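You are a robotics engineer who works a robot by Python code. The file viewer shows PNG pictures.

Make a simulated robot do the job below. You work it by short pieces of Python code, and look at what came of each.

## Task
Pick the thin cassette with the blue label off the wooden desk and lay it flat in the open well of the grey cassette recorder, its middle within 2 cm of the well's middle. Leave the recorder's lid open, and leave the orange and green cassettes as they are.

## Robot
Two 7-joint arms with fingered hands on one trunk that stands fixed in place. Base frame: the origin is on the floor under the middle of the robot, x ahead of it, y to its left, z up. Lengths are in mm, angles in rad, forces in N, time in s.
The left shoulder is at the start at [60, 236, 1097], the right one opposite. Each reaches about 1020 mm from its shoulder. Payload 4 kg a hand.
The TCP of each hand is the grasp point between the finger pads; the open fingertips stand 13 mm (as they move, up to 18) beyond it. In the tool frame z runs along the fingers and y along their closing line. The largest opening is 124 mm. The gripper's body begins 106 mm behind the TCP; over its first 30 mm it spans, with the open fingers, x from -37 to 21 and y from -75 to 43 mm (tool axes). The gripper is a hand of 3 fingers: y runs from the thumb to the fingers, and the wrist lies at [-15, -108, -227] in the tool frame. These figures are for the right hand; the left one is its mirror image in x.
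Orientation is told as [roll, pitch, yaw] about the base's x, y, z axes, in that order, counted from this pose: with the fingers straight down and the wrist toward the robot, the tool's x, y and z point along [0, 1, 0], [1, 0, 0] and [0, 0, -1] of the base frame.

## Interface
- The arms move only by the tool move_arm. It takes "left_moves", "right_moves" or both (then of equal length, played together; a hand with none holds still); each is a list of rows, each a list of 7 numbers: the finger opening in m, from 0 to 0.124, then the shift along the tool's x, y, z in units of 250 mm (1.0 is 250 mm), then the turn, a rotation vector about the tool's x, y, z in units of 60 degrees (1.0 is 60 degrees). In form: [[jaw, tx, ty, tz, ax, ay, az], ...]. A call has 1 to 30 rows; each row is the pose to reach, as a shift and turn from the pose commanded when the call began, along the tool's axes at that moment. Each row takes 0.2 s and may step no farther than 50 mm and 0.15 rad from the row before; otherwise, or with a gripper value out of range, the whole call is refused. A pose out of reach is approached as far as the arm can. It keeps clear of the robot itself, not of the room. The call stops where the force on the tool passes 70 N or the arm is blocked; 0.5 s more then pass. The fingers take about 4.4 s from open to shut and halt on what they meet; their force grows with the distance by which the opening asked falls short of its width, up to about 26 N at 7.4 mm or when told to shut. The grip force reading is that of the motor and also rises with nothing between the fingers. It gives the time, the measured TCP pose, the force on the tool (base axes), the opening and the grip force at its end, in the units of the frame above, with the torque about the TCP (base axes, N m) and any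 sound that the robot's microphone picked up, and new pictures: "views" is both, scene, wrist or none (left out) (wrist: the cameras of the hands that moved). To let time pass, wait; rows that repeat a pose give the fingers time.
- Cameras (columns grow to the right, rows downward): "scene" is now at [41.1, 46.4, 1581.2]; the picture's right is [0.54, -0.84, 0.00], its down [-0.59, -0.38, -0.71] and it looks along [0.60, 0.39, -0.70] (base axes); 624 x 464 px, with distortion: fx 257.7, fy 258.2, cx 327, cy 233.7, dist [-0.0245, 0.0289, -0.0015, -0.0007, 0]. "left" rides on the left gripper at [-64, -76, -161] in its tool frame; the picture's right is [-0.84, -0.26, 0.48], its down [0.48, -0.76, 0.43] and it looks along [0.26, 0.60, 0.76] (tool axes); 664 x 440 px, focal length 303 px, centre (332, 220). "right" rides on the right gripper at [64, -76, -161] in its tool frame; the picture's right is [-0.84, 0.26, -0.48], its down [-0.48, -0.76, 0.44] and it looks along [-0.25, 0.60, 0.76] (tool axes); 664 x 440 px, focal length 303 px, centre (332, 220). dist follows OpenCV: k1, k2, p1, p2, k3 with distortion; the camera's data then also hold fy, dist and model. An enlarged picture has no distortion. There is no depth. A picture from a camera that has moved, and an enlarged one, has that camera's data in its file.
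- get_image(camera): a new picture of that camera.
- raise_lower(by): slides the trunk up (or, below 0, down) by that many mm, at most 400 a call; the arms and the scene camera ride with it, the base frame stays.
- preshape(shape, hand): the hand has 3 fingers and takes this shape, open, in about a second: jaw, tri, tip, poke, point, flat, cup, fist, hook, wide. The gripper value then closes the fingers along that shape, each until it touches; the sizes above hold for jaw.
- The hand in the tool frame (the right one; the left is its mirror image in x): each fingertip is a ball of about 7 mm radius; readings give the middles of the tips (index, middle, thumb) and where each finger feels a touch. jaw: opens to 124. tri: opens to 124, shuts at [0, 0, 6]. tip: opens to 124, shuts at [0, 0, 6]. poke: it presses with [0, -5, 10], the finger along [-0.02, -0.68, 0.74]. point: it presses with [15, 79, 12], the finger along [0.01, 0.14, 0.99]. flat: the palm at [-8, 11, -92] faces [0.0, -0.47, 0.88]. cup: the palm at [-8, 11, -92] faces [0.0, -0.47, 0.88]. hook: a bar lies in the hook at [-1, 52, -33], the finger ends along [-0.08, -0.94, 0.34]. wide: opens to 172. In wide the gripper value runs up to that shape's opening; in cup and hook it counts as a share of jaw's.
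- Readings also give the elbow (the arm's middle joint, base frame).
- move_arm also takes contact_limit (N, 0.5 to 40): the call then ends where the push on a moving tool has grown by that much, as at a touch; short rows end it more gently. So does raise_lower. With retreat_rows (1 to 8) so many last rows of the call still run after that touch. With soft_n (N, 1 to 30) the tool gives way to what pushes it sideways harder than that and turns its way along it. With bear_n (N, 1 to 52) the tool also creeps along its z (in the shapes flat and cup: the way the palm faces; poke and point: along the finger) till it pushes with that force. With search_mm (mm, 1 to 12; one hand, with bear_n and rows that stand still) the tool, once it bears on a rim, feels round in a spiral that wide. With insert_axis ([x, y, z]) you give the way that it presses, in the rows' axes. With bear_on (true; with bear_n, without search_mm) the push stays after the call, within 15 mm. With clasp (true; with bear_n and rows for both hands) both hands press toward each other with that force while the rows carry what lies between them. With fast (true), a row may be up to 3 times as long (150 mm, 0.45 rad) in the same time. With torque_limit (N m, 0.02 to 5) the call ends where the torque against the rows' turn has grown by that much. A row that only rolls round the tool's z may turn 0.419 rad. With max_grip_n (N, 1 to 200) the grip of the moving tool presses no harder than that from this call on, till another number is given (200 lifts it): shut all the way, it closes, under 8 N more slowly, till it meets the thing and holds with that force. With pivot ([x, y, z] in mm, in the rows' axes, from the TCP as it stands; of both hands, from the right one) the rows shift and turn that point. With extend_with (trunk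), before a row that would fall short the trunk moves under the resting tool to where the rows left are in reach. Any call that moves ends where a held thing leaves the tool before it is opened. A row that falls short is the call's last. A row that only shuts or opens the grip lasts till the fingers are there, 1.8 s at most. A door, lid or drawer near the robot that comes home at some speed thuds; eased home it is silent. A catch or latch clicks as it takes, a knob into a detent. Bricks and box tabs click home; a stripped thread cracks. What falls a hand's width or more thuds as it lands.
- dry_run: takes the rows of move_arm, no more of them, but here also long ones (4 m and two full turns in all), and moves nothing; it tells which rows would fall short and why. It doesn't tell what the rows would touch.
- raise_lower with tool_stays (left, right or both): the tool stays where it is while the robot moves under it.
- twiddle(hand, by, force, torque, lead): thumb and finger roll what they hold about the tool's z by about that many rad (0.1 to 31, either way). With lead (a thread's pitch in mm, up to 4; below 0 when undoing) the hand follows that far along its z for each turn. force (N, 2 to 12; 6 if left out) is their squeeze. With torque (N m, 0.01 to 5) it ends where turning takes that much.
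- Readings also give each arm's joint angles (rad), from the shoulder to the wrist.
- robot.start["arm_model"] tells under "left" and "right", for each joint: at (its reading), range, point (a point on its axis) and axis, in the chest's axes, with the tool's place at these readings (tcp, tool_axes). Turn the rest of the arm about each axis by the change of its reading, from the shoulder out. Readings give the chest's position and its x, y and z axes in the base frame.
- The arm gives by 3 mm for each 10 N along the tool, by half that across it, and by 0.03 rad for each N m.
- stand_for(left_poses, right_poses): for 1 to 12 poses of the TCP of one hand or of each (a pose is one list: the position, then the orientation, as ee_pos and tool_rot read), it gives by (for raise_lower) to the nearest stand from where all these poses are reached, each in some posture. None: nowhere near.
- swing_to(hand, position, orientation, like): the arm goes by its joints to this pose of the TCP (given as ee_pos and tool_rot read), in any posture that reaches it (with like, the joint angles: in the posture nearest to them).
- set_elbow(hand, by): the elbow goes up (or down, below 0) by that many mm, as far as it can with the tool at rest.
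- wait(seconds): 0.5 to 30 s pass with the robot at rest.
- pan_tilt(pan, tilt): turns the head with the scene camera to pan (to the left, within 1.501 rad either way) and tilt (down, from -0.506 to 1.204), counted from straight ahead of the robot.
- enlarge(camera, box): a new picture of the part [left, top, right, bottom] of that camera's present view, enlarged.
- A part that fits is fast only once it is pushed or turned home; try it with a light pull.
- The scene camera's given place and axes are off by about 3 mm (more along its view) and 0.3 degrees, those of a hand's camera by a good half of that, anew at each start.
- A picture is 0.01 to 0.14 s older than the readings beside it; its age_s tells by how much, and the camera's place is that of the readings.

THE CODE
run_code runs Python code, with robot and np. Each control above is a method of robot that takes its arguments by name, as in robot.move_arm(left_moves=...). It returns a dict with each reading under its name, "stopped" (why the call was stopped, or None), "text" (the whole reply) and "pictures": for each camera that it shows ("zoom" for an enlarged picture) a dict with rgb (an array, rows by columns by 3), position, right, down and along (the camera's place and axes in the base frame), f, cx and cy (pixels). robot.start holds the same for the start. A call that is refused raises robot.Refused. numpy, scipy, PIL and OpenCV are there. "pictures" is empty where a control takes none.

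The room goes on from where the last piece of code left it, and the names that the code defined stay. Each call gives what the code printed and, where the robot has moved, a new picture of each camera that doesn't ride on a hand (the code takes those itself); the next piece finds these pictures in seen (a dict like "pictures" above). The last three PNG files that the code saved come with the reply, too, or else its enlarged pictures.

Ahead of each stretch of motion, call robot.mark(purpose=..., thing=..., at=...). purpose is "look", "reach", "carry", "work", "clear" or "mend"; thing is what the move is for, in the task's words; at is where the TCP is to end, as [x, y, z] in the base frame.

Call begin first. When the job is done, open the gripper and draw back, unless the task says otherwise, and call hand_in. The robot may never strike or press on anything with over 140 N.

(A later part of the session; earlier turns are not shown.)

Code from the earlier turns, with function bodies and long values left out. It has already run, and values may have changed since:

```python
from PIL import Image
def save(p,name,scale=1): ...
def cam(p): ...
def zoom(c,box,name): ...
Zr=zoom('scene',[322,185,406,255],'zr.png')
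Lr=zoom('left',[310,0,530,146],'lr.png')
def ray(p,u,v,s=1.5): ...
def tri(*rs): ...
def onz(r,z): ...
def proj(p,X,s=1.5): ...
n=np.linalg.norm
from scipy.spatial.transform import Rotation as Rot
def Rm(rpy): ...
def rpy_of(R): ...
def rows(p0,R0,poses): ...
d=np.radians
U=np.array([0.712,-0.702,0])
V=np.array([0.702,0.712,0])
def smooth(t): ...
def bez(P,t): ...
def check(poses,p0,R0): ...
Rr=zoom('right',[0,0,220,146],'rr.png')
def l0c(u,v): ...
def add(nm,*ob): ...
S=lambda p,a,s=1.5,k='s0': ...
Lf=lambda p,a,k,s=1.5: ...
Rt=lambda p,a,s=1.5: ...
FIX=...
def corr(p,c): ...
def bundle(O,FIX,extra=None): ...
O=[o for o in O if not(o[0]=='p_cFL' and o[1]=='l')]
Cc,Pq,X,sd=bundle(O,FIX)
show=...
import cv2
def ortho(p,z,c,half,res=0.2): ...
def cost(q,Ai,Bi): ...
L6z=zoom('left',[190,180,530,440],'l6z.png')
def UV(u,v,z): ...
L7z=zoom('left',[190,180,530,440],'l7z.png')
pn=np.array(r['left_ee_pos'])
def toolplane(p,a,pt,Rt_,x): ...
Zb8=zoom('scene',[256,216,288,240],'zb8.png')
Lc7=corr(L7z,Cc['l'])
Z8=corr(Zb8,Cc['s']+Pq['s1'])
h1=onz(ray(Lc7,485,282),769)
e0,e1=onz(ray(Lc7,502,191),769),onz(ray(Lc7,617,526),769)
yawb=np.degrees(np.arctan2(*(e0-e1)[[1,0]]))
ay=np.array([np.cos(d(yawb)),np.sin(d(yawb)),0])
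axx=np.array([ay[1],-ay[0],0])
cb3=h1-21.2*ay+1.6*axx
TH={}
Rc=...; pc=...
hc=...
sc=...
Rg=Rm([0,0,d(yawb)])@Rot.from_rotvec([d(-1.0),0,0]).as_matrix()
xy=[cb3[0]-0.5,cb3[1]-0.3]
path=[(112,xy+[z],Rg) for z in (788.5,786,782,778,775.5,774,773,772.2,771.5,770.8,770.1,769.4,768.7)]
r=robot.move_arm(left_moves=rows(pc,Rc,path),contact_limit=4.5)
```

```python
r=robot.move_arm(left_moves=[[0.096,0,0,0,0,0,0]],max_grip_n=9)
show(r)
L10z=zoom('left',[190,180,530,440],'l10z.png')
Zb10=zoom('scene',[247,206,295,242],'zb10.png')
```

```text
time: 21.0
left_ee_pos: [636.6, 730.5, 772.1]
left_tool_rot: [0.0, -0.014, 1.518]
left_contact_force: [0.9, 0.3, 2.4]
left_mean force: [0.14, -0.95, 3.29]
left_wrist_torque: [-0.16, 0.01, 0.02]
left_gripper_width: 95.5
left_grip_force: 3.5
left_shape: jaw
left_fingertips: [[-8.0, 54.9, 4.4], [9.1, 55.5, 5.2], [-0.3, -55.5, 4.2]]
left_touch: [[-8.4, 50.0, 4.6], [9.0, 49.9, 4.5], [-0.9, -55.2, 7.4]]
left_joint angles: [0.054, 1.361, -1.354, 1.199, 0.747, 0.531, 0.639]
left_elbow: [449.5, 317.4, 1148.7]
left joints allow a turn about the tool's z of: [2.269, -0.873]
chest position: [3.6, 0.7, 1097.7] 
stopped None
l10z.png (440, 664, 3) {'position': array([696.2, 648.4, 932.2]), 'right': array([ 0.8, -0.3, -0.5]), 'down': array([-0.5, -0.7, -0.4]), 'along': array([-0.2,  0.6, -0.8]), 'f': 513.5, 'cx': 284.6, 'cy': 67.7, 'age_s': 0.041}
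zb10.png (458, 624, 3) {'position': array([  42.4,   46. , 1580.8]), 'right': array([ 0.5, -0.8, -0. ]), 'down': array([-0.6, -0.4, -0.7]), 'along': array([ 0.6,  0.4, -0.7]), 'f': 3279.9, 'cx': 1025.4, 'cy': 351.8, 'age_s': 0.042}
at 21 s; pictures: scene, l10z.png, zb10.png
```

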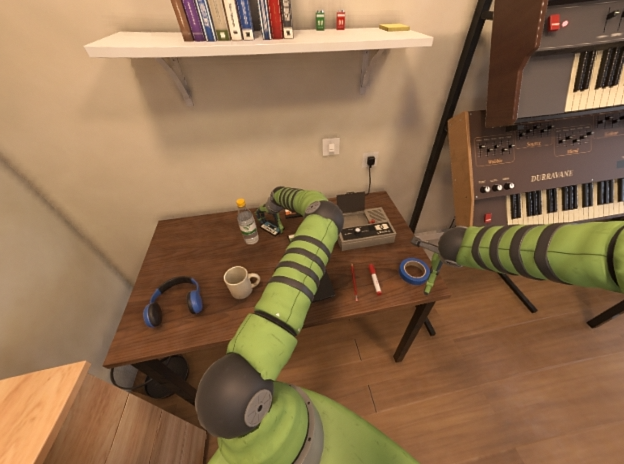

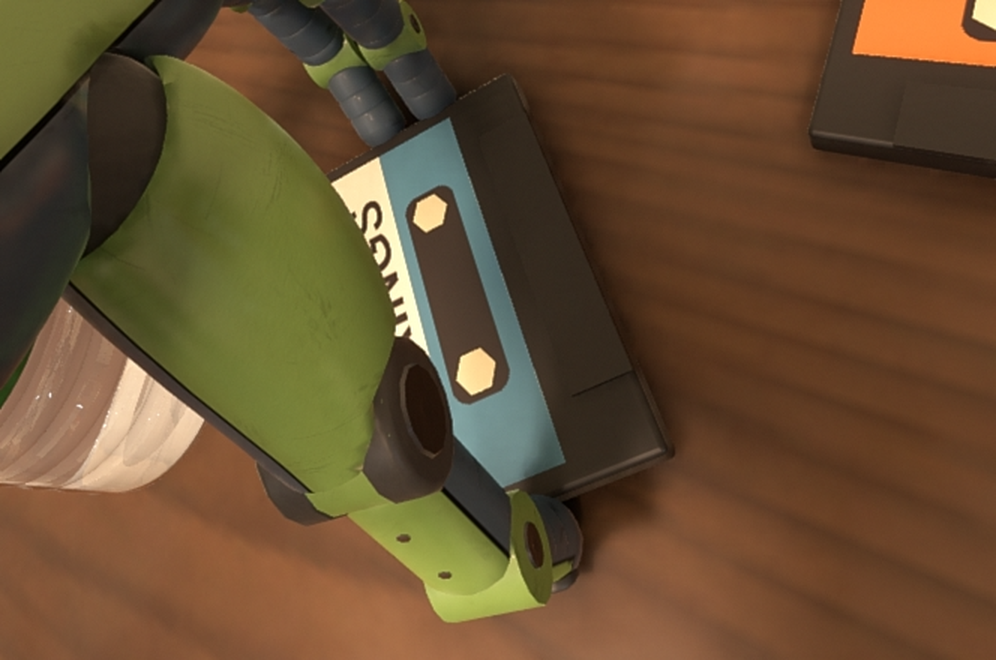

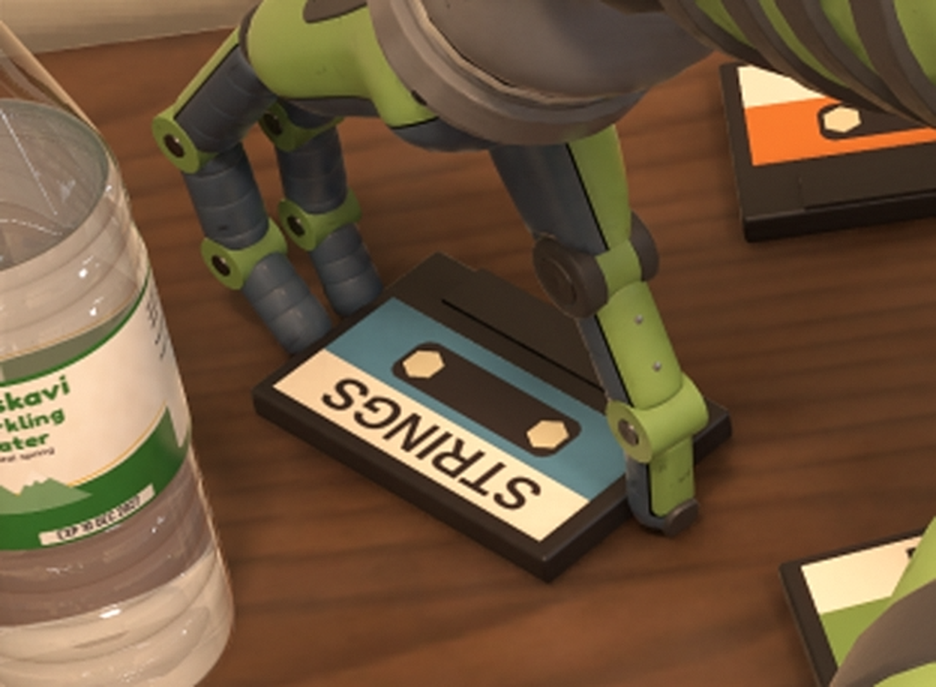

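```python
pc=np.array(r['left_ee_pos']);Rc=Rm(r['left_tool_rot']);pg,Rgr=pc.copy(),Rc.copy()
robot.mark(purpose='carry',thing='thin cassette with the blue label',at=[836,415,826])
path=[(96,pc+[0,0,dz],Rc) for dz in (1,3,6,11,17,22,25)]
r=robot.move_arm(left_moves=rows(pc,Rc,path));pc=path[-1][1]
show(r)
L11z=zoom('left',[190,180,530,440],'l11z.png')
Zb11=zoom('scene',[247,202,295,238],'zb11.png')
```

```text
time: 23.1
left_ee_pos: [635.8, 729.8, 796.1]
left_tool_rot: [0.001, -0.019, 1.518]
left_contact_force: [-0.6, 0.1, -0.2]
left_wrist_torque: [0.0, -0.01, -0.03]
left_gripper_width: 96.3
left_grip_force: 2.2
left_shape: jaw
left_fingertips: [[-8.0, 55.7, 4.5], [8.5, 56.1, 5.7], [-0.3, -55.5, 4.2]]
left_touch: [[-7.9, 50.3, 5.3], [9.3, 50.3, 4.5], [0.0, -50.1, 4.1]]
left_joint angles: [0.028, 1.328, -1.368, 1.222, 0.73, 0.543, 0.628]
left_elbow: [448.2, 312.0, 1163.4]
left joints allow a turn about the tool's z of: [2.269, -0.873]
chest position: [3.7, 0.8, 1097.7] 
stopped None
l11z.png (440, 664, 3) {'position': array([696.5, 646.2, 955.9]), 'right': array([ 0.8, -0.3, -0.5]), 'down': array([-0.5, -0.7, -0.4]), 'along': array([-0.2,  0.6, -0.7]), 'f': 513.5, 'cx': 284.6, 'cy': 67.7, 'age_s': 0.035}
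zb11.png (458, 624, 3) {'position': array([  42.6,   46.2, 1580.9]), 'right': array([ 0.5, -0.8, -0. ]), 'down': array([-0.6, -0.4, -0.7]), 'along': array([ 0.6,  0.4, -0.7]), 'f': 3287.3, 'cx': 1027.0, 'cy': 403.3, 'age_s': 0.037}
at 23 s; pictures: scene, l11z.png, zb11.png
```

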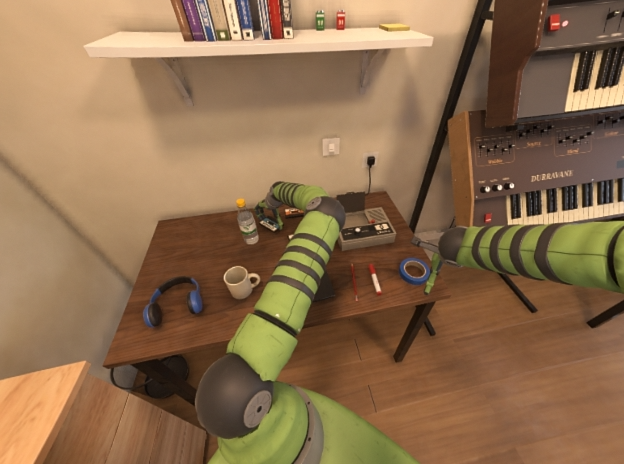

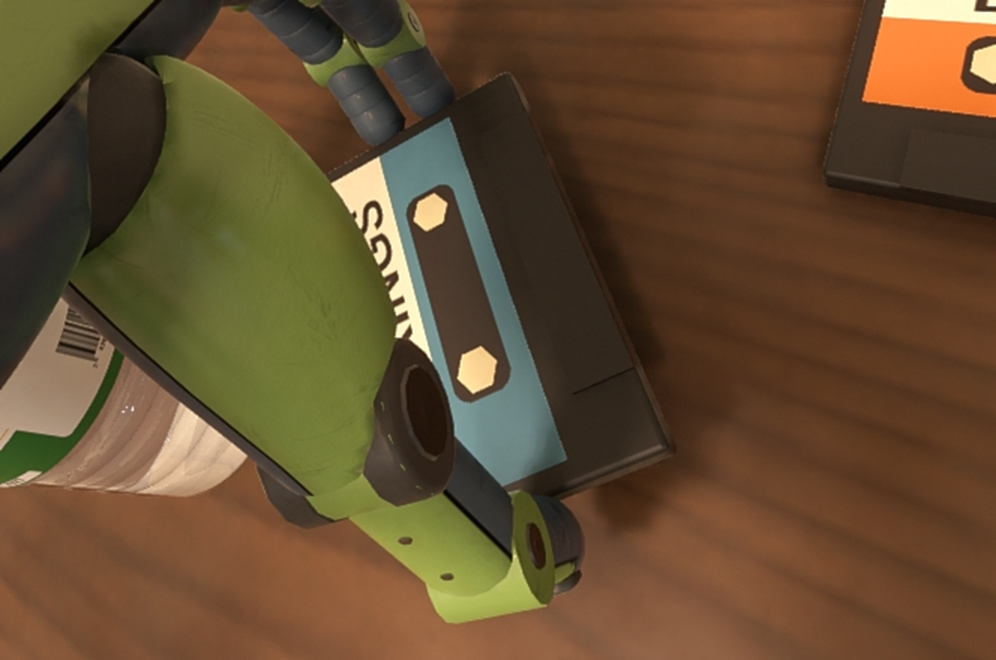

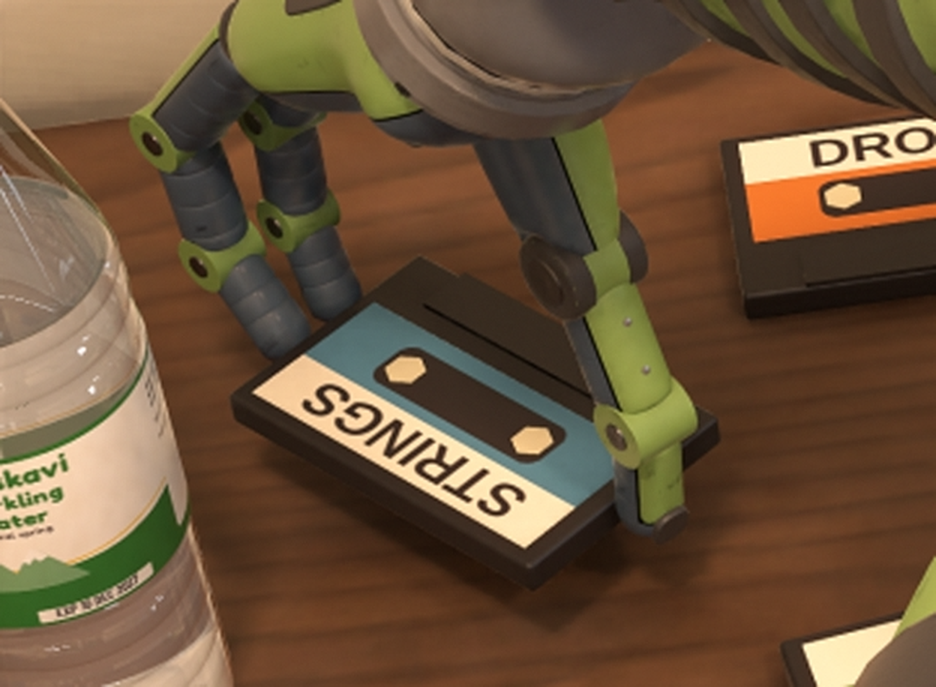

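```python
y0=np.degrees(rpy_of(Rc)[2]);N=28;path=[]
for i in range(1,N+1):
    s=smooth(i/N);sy=smooth(min(1,i/(N-2)))
    path.append((96,bez([pc,UV(10,915,860),UV(235,860,895),UV(303,880,850)],s),Rm([0,-0.014,d(y0+(-44.7-y0)*sy)])))
check(path,pc,Rc)
hp=[[x,y,13] for x in(-33,33) for y in(-51,0,51)]+[[x,y,z] for x in(-20,20) for y,z in((65,12),(88,-50),(-68,12),(-68,-25))]+[[37,y,-110] for y in(-75,43)]
for j,p,R in path:
    W=np.array([p+R@np.array(q) for q in hp]);u,v,z=W@U,W@V,W[:,2]
    lid=np.hypot(np.maximum(0,238-u),np.maximum(0,926+(np.clip(z,822,911)-822)*.26-v)).min()
    body=np.hypot(np.maximum(0,212-u),np.maximum(0,z-818)).min()
    print(np.array([p@U,p@V,p[2]]),round(np.degrees(rpy_of(R)[2])),'lid',round(lid),'body',round(body),'vmin',round(v.min()),'bottle',round(n(W[:,:2]-[530,762],axis=1).min()))
print(robot.dry_run(left_moves=rows(pc,Rc,path))['text'])
```

```text
max step 24.6 0.132 28
[-58.8 966.4 797.8] 86 lid 237 body 211 vmin 884 bottle 73
[-56.4 964.7 799.8] 85 lid 236 body 210 vmin 882 bottle 75
[-52.4 962.  803. ] 82 lid 234 body 208 vmin 879 bottle 77
[-46.6 958.3 807.3] 79 lid 229 body 203 vmin 874 bottle 82
[-38.8 953.8 812.4] 74 lid 223 body 197 vmin 869 bottle 88
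[-28.9 948.5 818.1] 69 lid 217 body 190 vmin 864 bottle 97
[-16.8 942.6 824.3] 63 lid 209 body 182 vmin 858 bottle 108
[ -2.3 936.2 830.8] 57 lid 200 body 172 vmin 854 bottle 123
[ 14.4 929.5 837.3] 51 lid 191 body 160 vmin 850 bottle 140
[ 33.2 922.5 843.7] 44 lid 170 body 145 vmin 847 bottle 158
[ 53.7 915.6 849.7] 36 lid 144 body 119 vmin 845 bottle 176
[ 75.7 908.8 855.2] 29 lid 116 body 93 vmin 838 bottle 189
[ 98.8 902.3 860. ] 21 lid 85 body 69 vmin 832 bottle 203
[122.3 896.3 864. ] 14 lid 53 body 48 vmin 828 bottle 218
[145.8 890.9 867.1] 6 lid 22 body 38 vmin 825 bottle 234
[168.8 886.3 869.1] -1 lid 17 body 39 vmin 825 bottle 251
[190.7 882.4 870.2] -8 lid 0 body 39 vmin 826 bottle 269
[211.2 879.5 870.3] -15 lid 2 body 39 vmin 826 bottle 287
[229.8 877.4 869.4] -21 lid 7 body 38 vmin 827 bottle 304
[246.4 876.1 867.7] -27 lid 12 body 36 vmin 829 bottle 321
[260.8 875.6 865.4] -32 lid 15 body 34 vmin 832 bottle 336
[272.8 875.7 862.7] -36 lid 18 body 31 vmin 836 bottle 350
[282.6 876.3 859.7] -40 lid 19 body 28 vmin 839 bottle 361
[290.2 877.1 856.8] -42 lid 20 body 25 vmin 842 bottle 370
[295.9 878.1 854.1] -44 lid 20 body 22 vmin 845 bottle 377
[299.9 879.  851.9] -45 lid 18 body 20 vmin 846 bottle 381
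[302.2 879.6 850.5] -45 lid 17 body 19 vmin 846 bottle 383
[302.9 879.8 850. ] -45 lid 17 body 18 vmin 847 bottle 384
every row is in reach
left fingertips at the last pose, as now bent (base frame): [[866.0, 366.0, 844.0], [877.0, 379.0, 844.0], [792.0, 451.0, 844.0]]
at 23 s; pictures: scene
```

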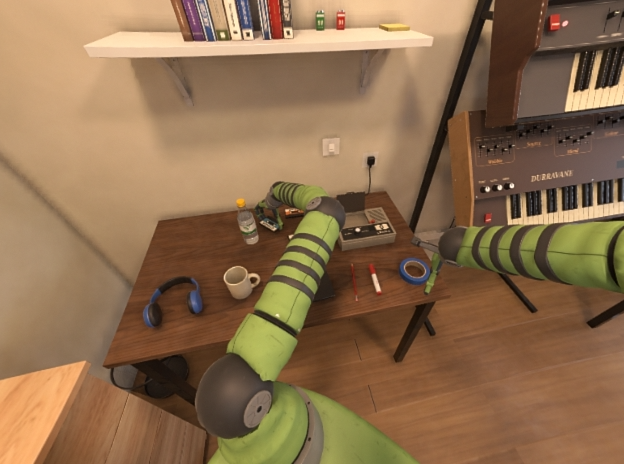

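```python
N=29;path=[]
for i in range(1,N+1):
    s=smooth(i/N);sy=smooth(min(1,i/(N-3)))
    path.append((96,bez([pc,UV(0,880,860),UV(240,805,905),UV(303,880,852)],s),Rm([0,-0.014,d(y0+(-44.7-y0)*sy)])))
check(path,pc,Rc)
hp2=hp+[[x,y,13] for x in(-33,0,33) for y in np.linspace(-51,51,9)]
ml=mk=mb=1e9
for j,p,R in path:
    W=np.array([p+R@np.array(q) for q in hp2]);u,v,z=W@U,W@V,W[:,2]
    ml=min(ml,np.hypot(np.maximum(0,238-u),np.maximum(0,926+(np.clip(z,822,911)-822)*.26-v)).min())
    mb=min(mb,np.hypot(np.maximum(0,212-u),np.maximum(0,z-818)).min())
    mk=min(mk,np.hypot(np.maximum(0,np.hypot(u-291,v-791)-17),np.maximum(0,z-842)).min())
t=robot.dry_run(left_moves=rows(pc,Rc,path))['text'];print(ml,mk,mb,t)
if min(ml,mk,mb)>15 and t.startswith('every'):
    robot.mark(purpose='carry',thing='thin cassette with the blue label',at=[836,415,826])
    r=robot.move_arm(left_moves=rows(pc,Rc,path),views='wrist');pc,Rc=path[-1][1],path[-1][2]
    show(r)
    L12=r['pictures']['left'];save(L12,'l12.png',1.5)
    Zr2=zoom('scene',[322,185,406,255],'zr2.png')
    Rr2=zoom('right',[0,0,220,146],'rr2.png')
```

```text
max step 24.7 0.132 29
17.367388769930358 23.294571349979112 20.287297302962884 every row is in reach
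left fingertips at the last pose, as now bent (base frame): [[865.0, 366.0, 846.0], [877.0, 378.0, 846.0], [792.0, 451.0, 846.0]]
time: 29.3
left_ee_pos: [830.9, 412.4, 851.6]
left_tool_rot: [0.001, -0.012, -0.785]
left_contact_force: [-0.7, 0.6, -0.1]
left_wrist_torque: [-0.02, -0.01, -0.01]
left_gripper_width: 96.5
left_grip_force: 2.5
left_shape: jaw
left_fingertips: [[-8.0, 55.7, 4.5], [8.5, 56.1, 5.7], [-0.3, -55.5, 4.2]]
left_touch: [[-8.2, 49.6, 4.5], [9.2, 50.0, 5.1], [0.1, -50.1, 4.0]]
left_joint angles: [0.463, 1.148, 0.347, 0.709, -0.033, 0.925, -1.232]
left_elbow: [405.1, 426.4, 1166.7]
left joints allow a turn about the tool's z of: [0.175, -2.443]
chest position: [3.9, 0.8, 1097.7] 
stopped None
zr2.png (458, 624, 3) {'position': array([  42.8,   46.2, 1580.8]), 'right': array([ 0.5, -0.8, -0. ]), 'down': array([-0.6, -0.4, -0.7]), 'along': array([ 0.6,  0.4, -0.7]), 'f': 1685.6, 'cx': 68.8, 'cy': 318.5, 'age_s': 0.054}
rr2.png (440, 664, 3) {'position': array([ 515.9,   93.1, 1133.5]), 'right': array([ 0.3, -0.8,  0.5]), 'down': array([-0.8, -0.5, -0.4]), 'along': array([ 0.6, -0.3, -0.8]), 'f': 914.4, 'cx': 1000.5, 'cy': 663.0, 'age_s': 0.022}
at 29 s; pictures: scene, l12.png, zr2.png, rr2.png
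```

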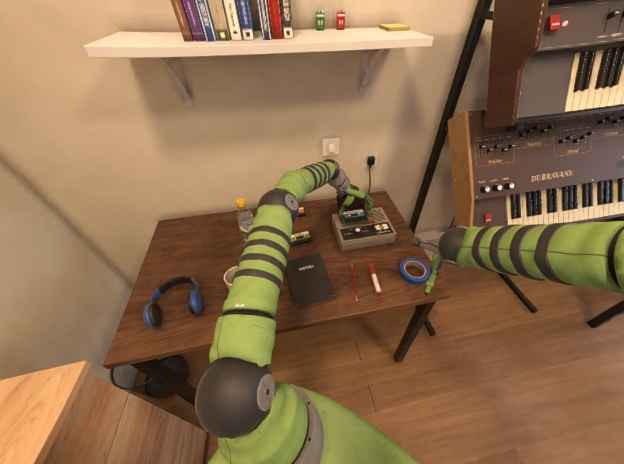

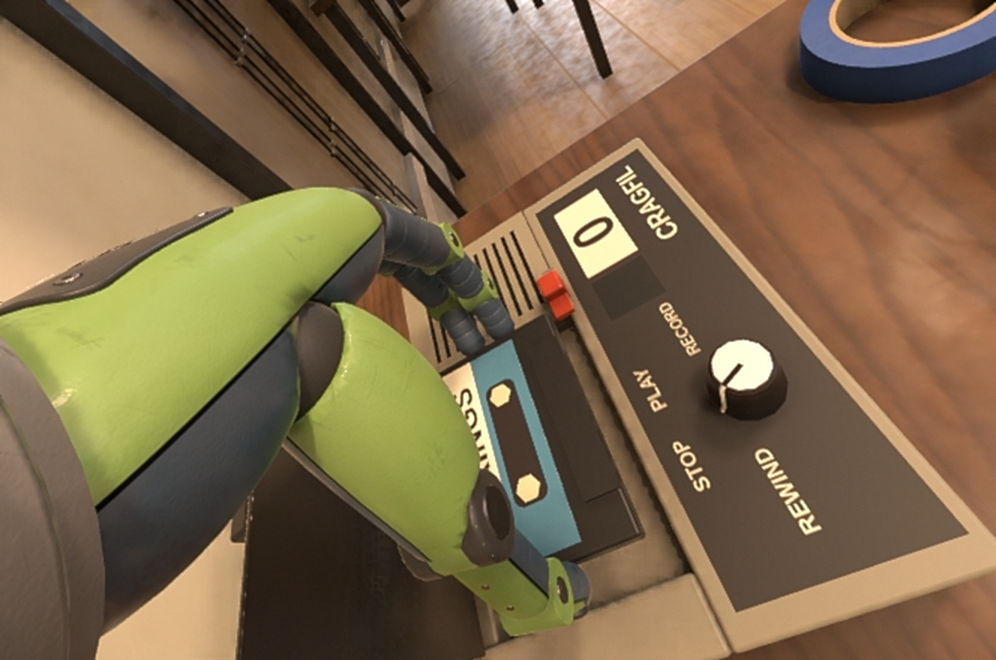

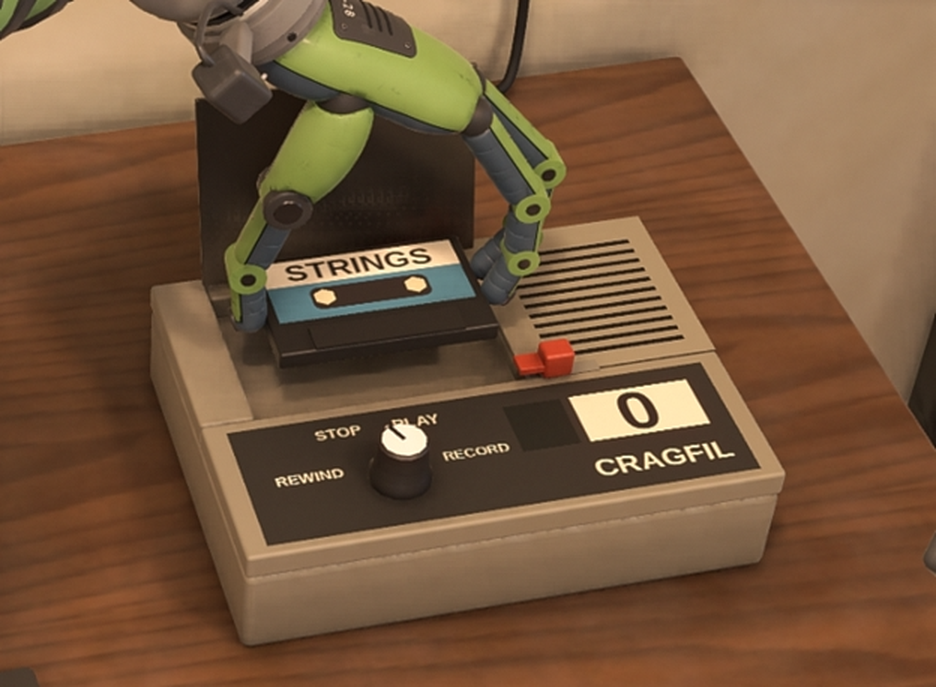

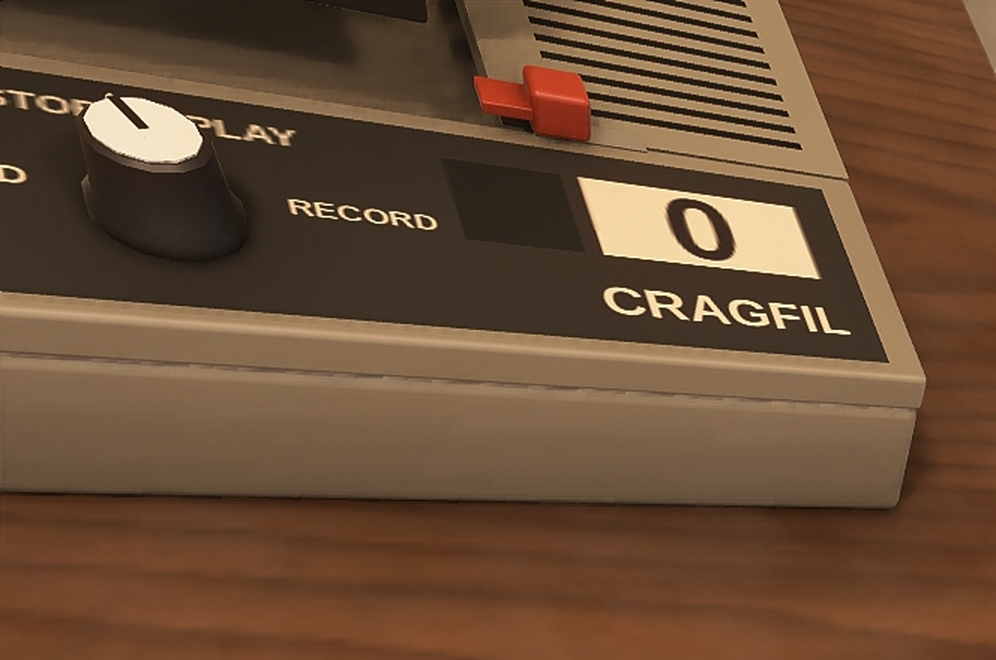

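```python
La=zoom('left',[300,300,511,440],'la.png')
Lb2=zoom('left',[280,120,461,240],'lb2.png')
Zr3=zoom('scene',[335,202,381,236],'zr3.png')
```

```text
la.png (440, 664, 3) {'position': array([ 731.3,  422.8, 1011.7]), 'right': array([-0.8, -0.4, -0.5]), 'down': array([-0.2,  0.9, -0.4]), 'along': array([ 0.6, -0.2, -0.8]), 'f': 953.6, 'cx': 101.0, 'cy': -251.4, 'age_s': 0.052}
lb2.png (440, 664, 3) {'position': array([ 731.3,  422.8, 1011.7]), 'right': array([-0.8, -0.4, -0.5]), 'down': array([-0.2,  0.9, -0.4]), 'along': array([ 0.6, -0.2, -0.8]), 'f': 1112.6, 'cx': 190.8, 'cy': 366.7, 'age_s': 0.052}
zr3.png (458, 624, 3) {'position': array([  42.8,   46.2, 1580.8]), 'right': array([ 0.5, -0.8, -0. ]), 'down': array([-0.6, -0.4, -0.7]), 'along': array([ 0.6,  0.4, -0.7]), 'f': 3484.5, 'cx': -107.6, 'cy': 427.5, 'age_s': 0.054}
at 29 s; pictures: la.png, lb2.png, zr3.png
```

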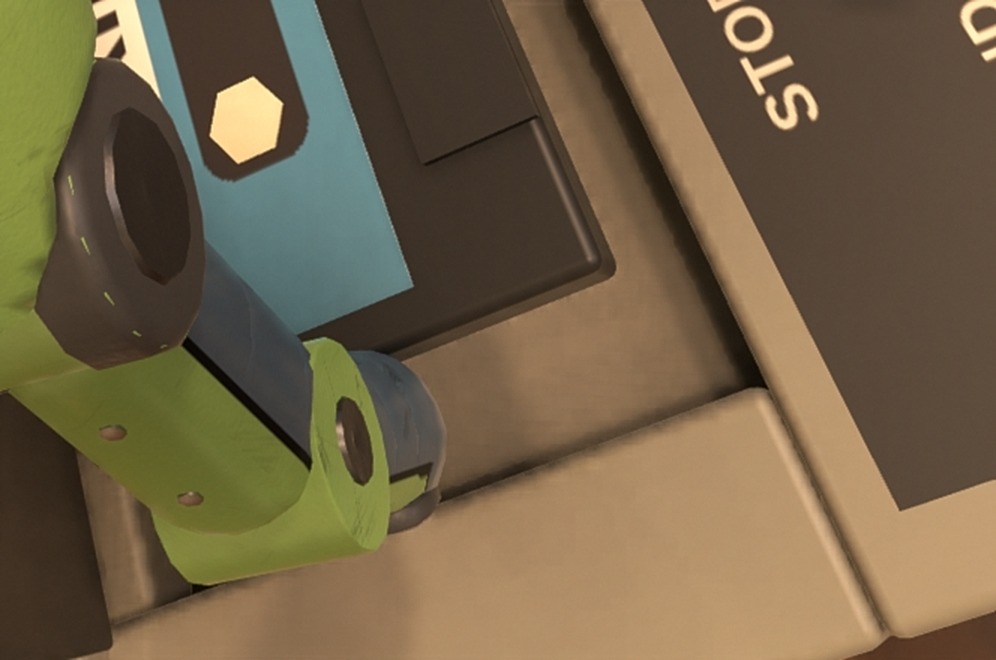

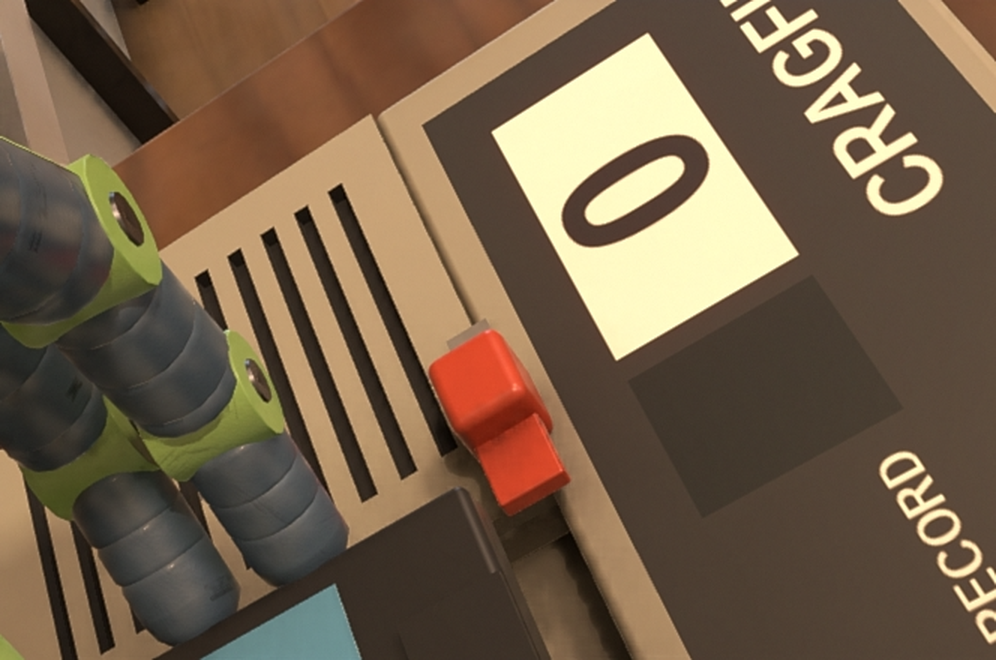

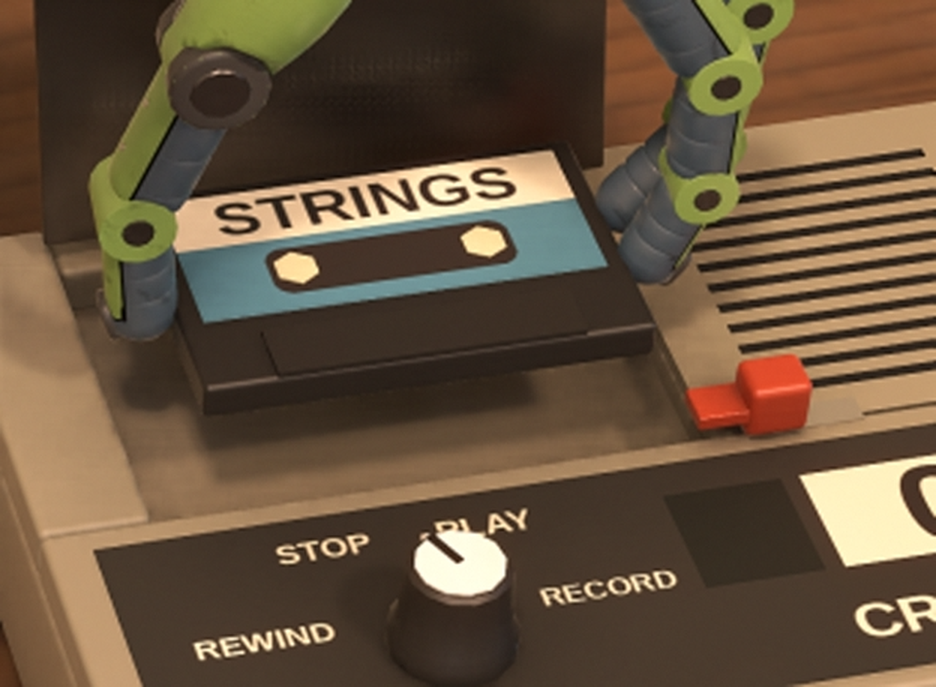

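```python
add('p_BL',Lf(La,(900,511),'l2'),S(Zr3,(93,550),1.5,'s2'))
add('p_BR',Lf(Lb2,(423,125),'l2'))
add('p_FL',Lf(L12,(969,534),'l2',1))
add('p_cBL',Lf(Lb2,(617,360),'l2'),S(Zr3,(799,475),1.5,'s2'))
add('p_cFL',Lf(Lb2,(799,254),'l2'),S(Zr3,(843,567),1.5,'s2'))
add('p_cFR',Lf(Lb2,(648,33),'l2'))
add('latch',Lf(Lb2,(504,512),'l2',3),S(Zr3,(686,391),3,'s2'))
add('wellFL',Lf(La,(762,389),'l2',4),S(Zr3,(147,519),3,'s2'))
add('h_hubL',Lf(La,(246,119),'l2'),S(Zr3,(296,267),1.5,'s2'))
add('h_hubR',Lf(L12,(501,395),'l2',1),S(Zr3,(485,241),1.5,'s2'))
add('h_labL',Lf(La,(413,287),'l2'),S(Zr3,(204,323),1.5,'s2'))
add('h_labR',Lf(Lb2,(335,584),'l2'),S(Zr3,(608,265),1.5,'s2'))
add('h_cFL',Lf(La,(602,266),'l2',3),S(Zr3,(203,387),3,'s2'))
add('h_bFL',Lf(La,(616,274),'l2',3),S(Zr3,(205,415),3,'s2'))
add('h_cFR',Lf(Lb2,(463,486),'l2',3),S(Zr3,(655,325),3,'s2'))
Cc,Pq,X,sd=bundle(O,FIX)
uvz=lambda x:np.array([x@U,x@V,x[2]])
for k in X:
    if not k.startswith('c_'): print(k,uvz(X[k]),sd[k])
zr=X['p_BL'][2];cl=Cc['l']+Pq['l2'];cs=Cc['s']+Pq['s0'];c0=Cc['l']+Pq['l0']
print('left edge',[uvz(onz(ray(corr(La,cl),*a),zr-.5)) for a in [(745,390),(445,500),(200,592),(113,628)]])
print('front edge',[uvz(onz(ray(corr(La,cl),*a),zr-.5)) for a in [(765,385),(582,0)]],[uvz(onz(ray(corr(Lb2,cl),*a),zr-.5)) for a in [(632,659),(560,505)]])
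print('right edge',[uvz(onz(ray(corr(Zr,cs),*a),zr-.5)) for a in [(468,254),(512,350)]],[uvz(onz(ray(corr(Lr,c0),*a),zr-.5)) for a in [(388,119),(585,74)]],[uvz(onz(ray(corr(Rr,Cc['r']+Pq['r1']),*a),zr-.5)) for a in [(463,0),(487,74)]])
print('back ledge',[uvz(onz(ray(corr(Lr,c0),*a),zr-1)) for a in [(385,122),(250,386)]],[uvz(onz(ray(corr(Zr,cs),*a),zr-1)) for a in [(213,298),(467,263)]],uvz(onz(ray(corr(La,cl),150,600),zr-1)))
for zf in (802,804,806): print('back floor',[uvz(onz(ray(corr(Lr,c0),*a),zf)) for a in [(394,146),(281,384),(597,107)]],[uvz(onz(ray(corr(Zr,cs),*a),zf)) for a in [(221,318),(470,283)]],uvz(onz(ray(corr(La,cl),193,590),zf)),uvz(onz(ray(corr(Lb2,cl),540,548),zf)))
pn=np.array(r['left_ee_pos']);Rn=Rm(r['left_tool_rot']);print('tcp',uvz(pn),uvz(pc))
Z3=corr(Zr3,Cc['s']+Pq['s2'])
print('thumb outline',[toolplane(Z3,a,pn,Rn,0) for a in [(100,295),(108,335),(140,341),(176,300),(104,260),(90,190)]])
print('index outline',[toolplane(Z3,a,pn,Rn,-8) for a in [(622,255),(650,286),(676,281),(692,258),(700,232),(738,200)]])
```

```text
cost 17.43062913517795 [ 0.8  0.2  0.5  0.7  0.2  0.  -0.3  1.   0.8  0.  -0.4  0.1  0.1  0.3
 -0.5 -0.   0.  -0.2 -0.8 -0.2  0.   0.2 -0.5 -0.1  0.6  0.7  0.1 -0.4
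  0.4  0.   0.1 -0.3  0.   0.2 -0.1  0.1  0.   0.1 -0.1 -0.   0.  -0.1
  0.1  0.1  0.   0.1 -0.1  0.  -0.   0.   0.  -0.  -0.1  0.2  0.1 -0.
 -0.   0.1  0.2 -0.2]
botFL [215.6 760.  762.7] [1.8 0.9 2.4]
floorBR [367.7 924.8 804.2] [3.  1.  2.3]
gbot [ 10.9 832.  760.9] [1.6 1.1 2.7]
h_bFL [252.7 847.7 838.9] [0.8 0.6 1.6]
h_cFL [252.3 847.2 847.4] [0.8 0.6 1.6]
h_cFR [351.4 846.6 846.4] [1.1 0.7 1.5]
h_hubL [281.6 879.8 847.9] [0.9 0.5 1.4]
h_hubR [323.7 879.3 847.8] [1.1 0.6 1.5]
h_labL [257.6 867.2 847.1] [0.7 0.5 1.3]
h_labR [347.3 866.4 847.4] [0.9 0.6 1.3]
knob [291.  791.  840.9] [0.8 0.6 1.2]
latch [360.5 846.9 825.7] [0.9 0.6 1.3]
lidBL [238.9 928.5 822. ] [3.  1.  2.5]
lidBR [368.4 927.2 822.9] [2.9 1.  2.2]
lidTL [238.  951.7 910.9] [2.9 1.  1.9]
p_BL [225.8 834.2 817.6] [0.6 0.5 1.2]
p_BR [445.5 833.4 817.6] [1.  0.7 1.2]
p_FL [225.5 764.7 817.7] [0.6 0.5 1.2]
p_FR [444.6 763.6 817.6] [1.1 0.8 1.2]
p_cBL [379.5 824.1 817.6] [0.8 0.6 1.2]
p_cFL [379.1 795.3 817.7] [0.8 0.6 1.2]
p_cFR [434.5 795.1 817.6] [0.9 0.7 1.2]
switch [ 217.6 1144.   999.8] [3.4 1.6 1.6]
wellFL [240.  842.1 816.5] [0.7 0.6 1.4]
left edge [array([240.6, 843.7, 817.1]), array([240.8, 881.8, 817.1]), array([240.8, 916.6, 817.1]), array([240.5, 930. , 817.1])]
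front edge [array([240.3, 841.4, 817.1]), array([287.8, 841.2, 817.1])] [array([335.2, 840.9, 817.1]), array([362.5, 840.6, 817.1])]
right edge [array([367.1, 930.4, 817.1]), array([365. , 861. , 817.1])] [array([363.9, 921.3, 817.1]), array([365.3, 851. , 817.1])] [array([365.6, 889.4, 817.1]), array([365.5, 860.3, 817.1])]
back ledge [array([363.4, 922.4, 816.6]), array([241.8, 924.6, 816.6])] [array([241.7, 925.8, 816.6]), array([364.7, 924.7, 816.6])] [242.  924.2 816.6]
back floor [array([371., 927., 802.]), array([257.5, 925.9, 802. ]), array([370.2, 851.8, 802. ])] [array([246.5, 927.6, 802. ]), array([368.5, 926.8, 802. ])] [242.7 925.5 802. ] [368.3 848.  802. ]
back floor [array([368.1, 925.2, 804. ]), array([255.3, 924. , 804. ]), array([367.3, 850.4, 804. ])] [array([245.8, 925.4, 804. ]), array([367.5, 924.6, 804. ])] [242.5 924.5 804. ] [366.9 847.7 804. ]
back floor [array([365.1, 923.3, 806. ]), array([253.1, 922.2, 806. ]), array([364.3, 849.1, 806. ])] [array([245.2, 923.2, 806. ]), array([366.6, 922.3, 806. ])] [242.3 923.4 806. ] [365.5 847.4 806. ]
tcp [302.1 876.9 851.6] [302.9 879.8 852. ]
thumb outline [array([  0. , -64.8,   0.7]), array([  0. , -62.7,  12.5]), array([  0. , -55.5,  15.6]), array([  0. , -47.9,   5.4]), array([ -0. , -64.1,  -8.9]), array([  0. , -67.7, -28.8])]
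index outline [array([-8. , 49.2,  4.5]), array([-8. , 56.6, 14.8]), array([-8. , 62.5, 14.5]), array([-8. , 65.5,  8.5]), array([-8. , 66.5,  1.3]), array([-8. , 74.2, -6.2])]
at 29 s; pictures: none, as the robot has not moved
```

```python
pc=np.array(r['left_ee_pos']);Rc=Rm(r['left_tool_rot']);a0=uvz(pc);rp=np.array(r['left_tool_rot'])
path=[]
for z,s in ((850,.12),(847,.35),(843,.62),(839,.87),(835,1),(831,1),(828,1),(826,1),(824.8,1),(823.9,1),(823.1,1),(822.3,1),(821.5,1),(820.7,1)):
    path.append((96,UV(a0[0]+(308.6-a0[0])*s,a0[1]+(881.8-a0[1])*s,z),Rm([rp[0],rp[1]+(-0.124-rp[1])*s,rp[2]])))
check(path,pc,Rc)
robot.mark(purpose='carry',thing='thin cassette with the blue label',at=[float(x) for x in UV(308.6,881.8,823)])
r=robot.move_arm(left_moves=rows(pc,Rc,path),contact_limit=2.5)
show(r);print(uvz(np.array(r['left_ee_pos'])))
La2=zoom('left',[190,180,530,440],'la2.png')
Zr4=zoom('scene',[335,202,381,236],'zr4.png')
Rr3=zoom('right',[0,0,150,100],'rr3.png')
```

```text
max step 4.6 0.03 14
time: 32.3
left_ee_pos: [838.9, 410.9, 822.8]
left_tool_rot: [0.002, -0.121, -0.785]
left_contact_force: [0.2, -0.9, -0.3]
left_wrist_torque: [0.04, 0.02, 0.0]
left_gripper_width: 96.4
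left_grip_force: 3.0
left_shape: jaw
left_fingertips: [[-8.6, 54.8, 5.1], [8.5, 56.1, 5.7], [-0.3, -55.5, 4.2]]
left_touch: [[-7.7, 49.7, 4.8], [8.3, 48.9, 5.1], [-1.7, -52.2, 5.4]]
left_joint angles: [0.527, 1.201, 0.429, 0.71, 0.023, 0.867, -1.339]
left_elbow: [399.2, 442.5, 1137.5]
left joints allow a turn about the tool's z of: [0.175, -2.443]
chest position: [3.8, 0.8, 1097.7]
stopped in row 12 (left hand): the force on the tool changed by as much as was asked; the commanded pose now lies on the row's line, as far along as the tool got 
stopped stopped in row 12 (left hand): the force on the tool changed by as much as was asked; the commanded pose now lies on the row's line, as far along as the tool got
[308.8 881.5 822.8]
la2.png (440, 664, 3) {'position': array([726. , 433.1, 975.1]), 'right': array([-0.7, -0.5, -0.5]), 'down': array([-0.2,  0.8, -0.5]), 'along': array([ 0.7, -0.3, -0.7]), 'f': 513.5, 'cx': 284.6, 'cy': 67.7, 'age_s': 0.034}
zr4.png (458, 624, 3) {'position': array([  42.7,   46.2, 1580.8]), 'right': array([ 0.5, -0.8, -0. ]), 'down': array([-0.6, -0.4, -0.7]), 'along': array([ 0.6,  0.4, -0.7]), 'f': 3484.5, 'cx': -107.6, 'cy': 427.5, 'age_s': 0.036}
rr3.png (440, 664, 3) {'position': array([ 516. ,   93.2, 1133.4]), 'right': array([ 0.3, -0.8,  0.5]), 'down': array([-0.8, -0.5, -0.4]), 'along': array([ 0.6, -0.3, -0.8]), 'f': 1335.1, 'cx': 1460.8, 'cy': 968.0, 'age_s': 0.038}
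at 32 s; pictures: scene, la2.png, zr4.png, rr3.png
```

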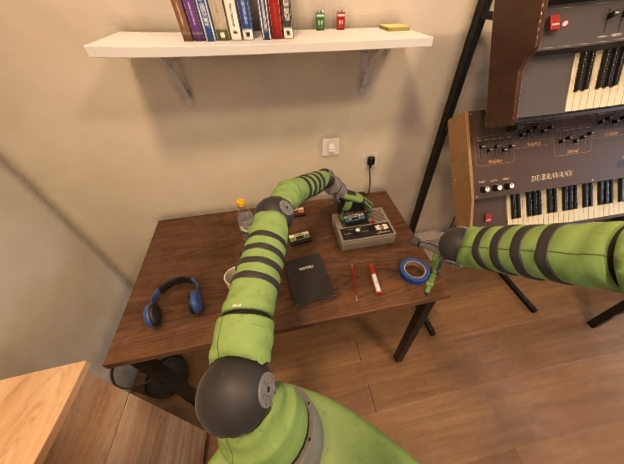

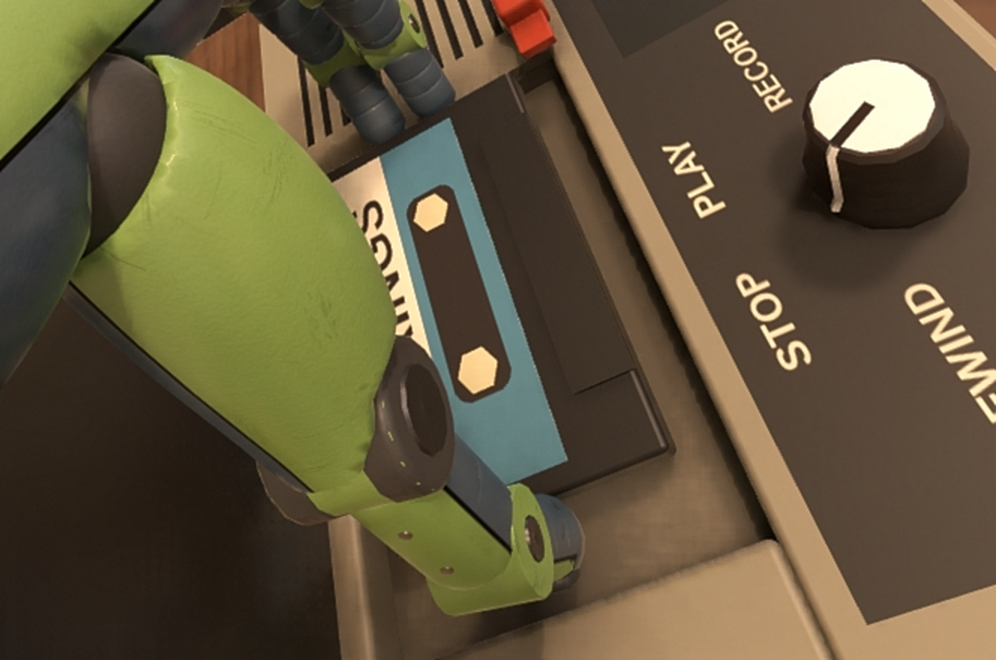

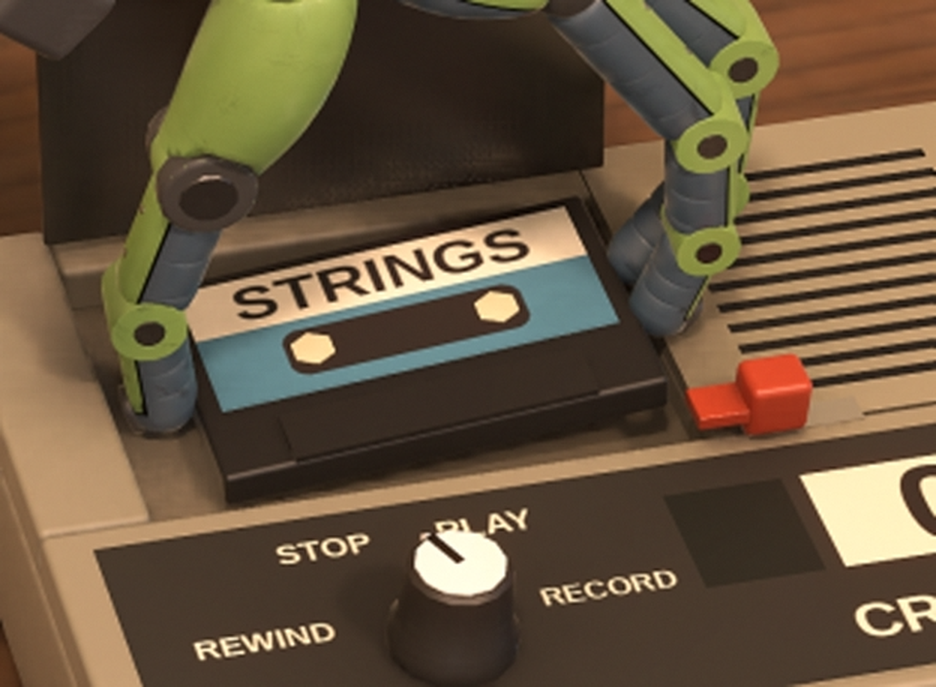

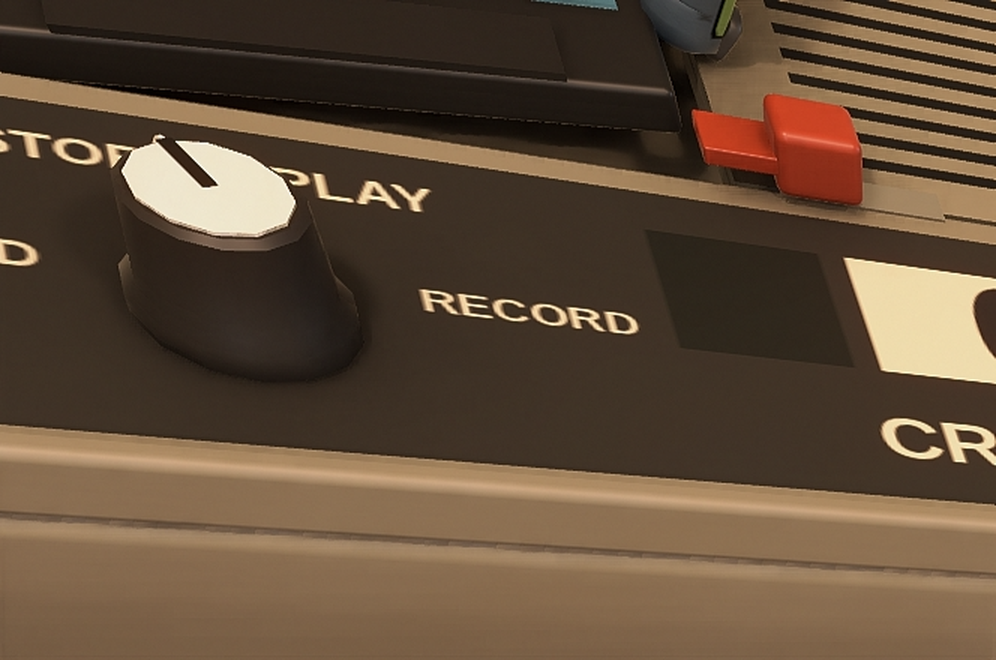

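```python
robot.mark(purpose='clear',thing='thin cassette with the blue label',at=[float(x) for x in r['left_ee_pos']])
r=robot.move_arm(left_moves=[[0.103,0,0,0,0,0,0]])
show(r)
La3=zoom('left',[190,180,530,440],'la3.png')
Zr5=zoom('scene',[335,202,381,236],'zr5.png')
```

```text
time: 33.3
left_ee_pos: [838.5, 410.8, 822.6]
left_tool_rot: [0.003, -0.121, -0.785]
left_contact_force: [-1.1, -0.8, 1.8]
left_mean force: [0.17, -0.19, 0.66]
left_wrist_torque: [0.02, 0.01, -0.01]
left_gripper_width: 102.3
left_grip_force: 0.0
left_shape: jaw
left_fingertips: [[-7.9, 58.5, 4.1], [8.8, 59.2, 5.5], [-0.1, -58.7, 4.3]]
left_touch: [-, -, [-3.1, -65.0, 11.5]]
left_joint angles: [0.529, 1.199, 0.431, 0.716, 0.024, 0.864, -1.34]
left_elbow: [399.2, 440.0, 1142.3]
left joints allow a turn about the tool's z of: [0.175, -2.443]
chest position: [3.8, 0.8, 1097.7] 
stopped None
la3.png (440, 664, 3) {'position': array([725.8, 433.6, 975.1]), 'right': array([-0.7, -0.5, -0.5]), 'down': array([-0.2,  0.8, -0.5]), 'along': array([ 0.7, -0.3, -0.7]), 'f': 513.5, 'cx': 284.6, 'cy': 67.7, 'age_s': 0.031}
zr5.png (458, 624, 3) {'position': array([  42.6,   46.2, 1580.9]), 'right': array([ 0.5, -0.8, -0. ]), 'down': array([-0.6, -0.4, -0.7]), 'along': array([ 0.6,  0.4, -0.7]), 'f': 3484.5, 'cx': -107.6, 'cy': 427.5, 'age_s': 0.033}
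at 33 s; pictures: scene, la3.png, zr5.png
```

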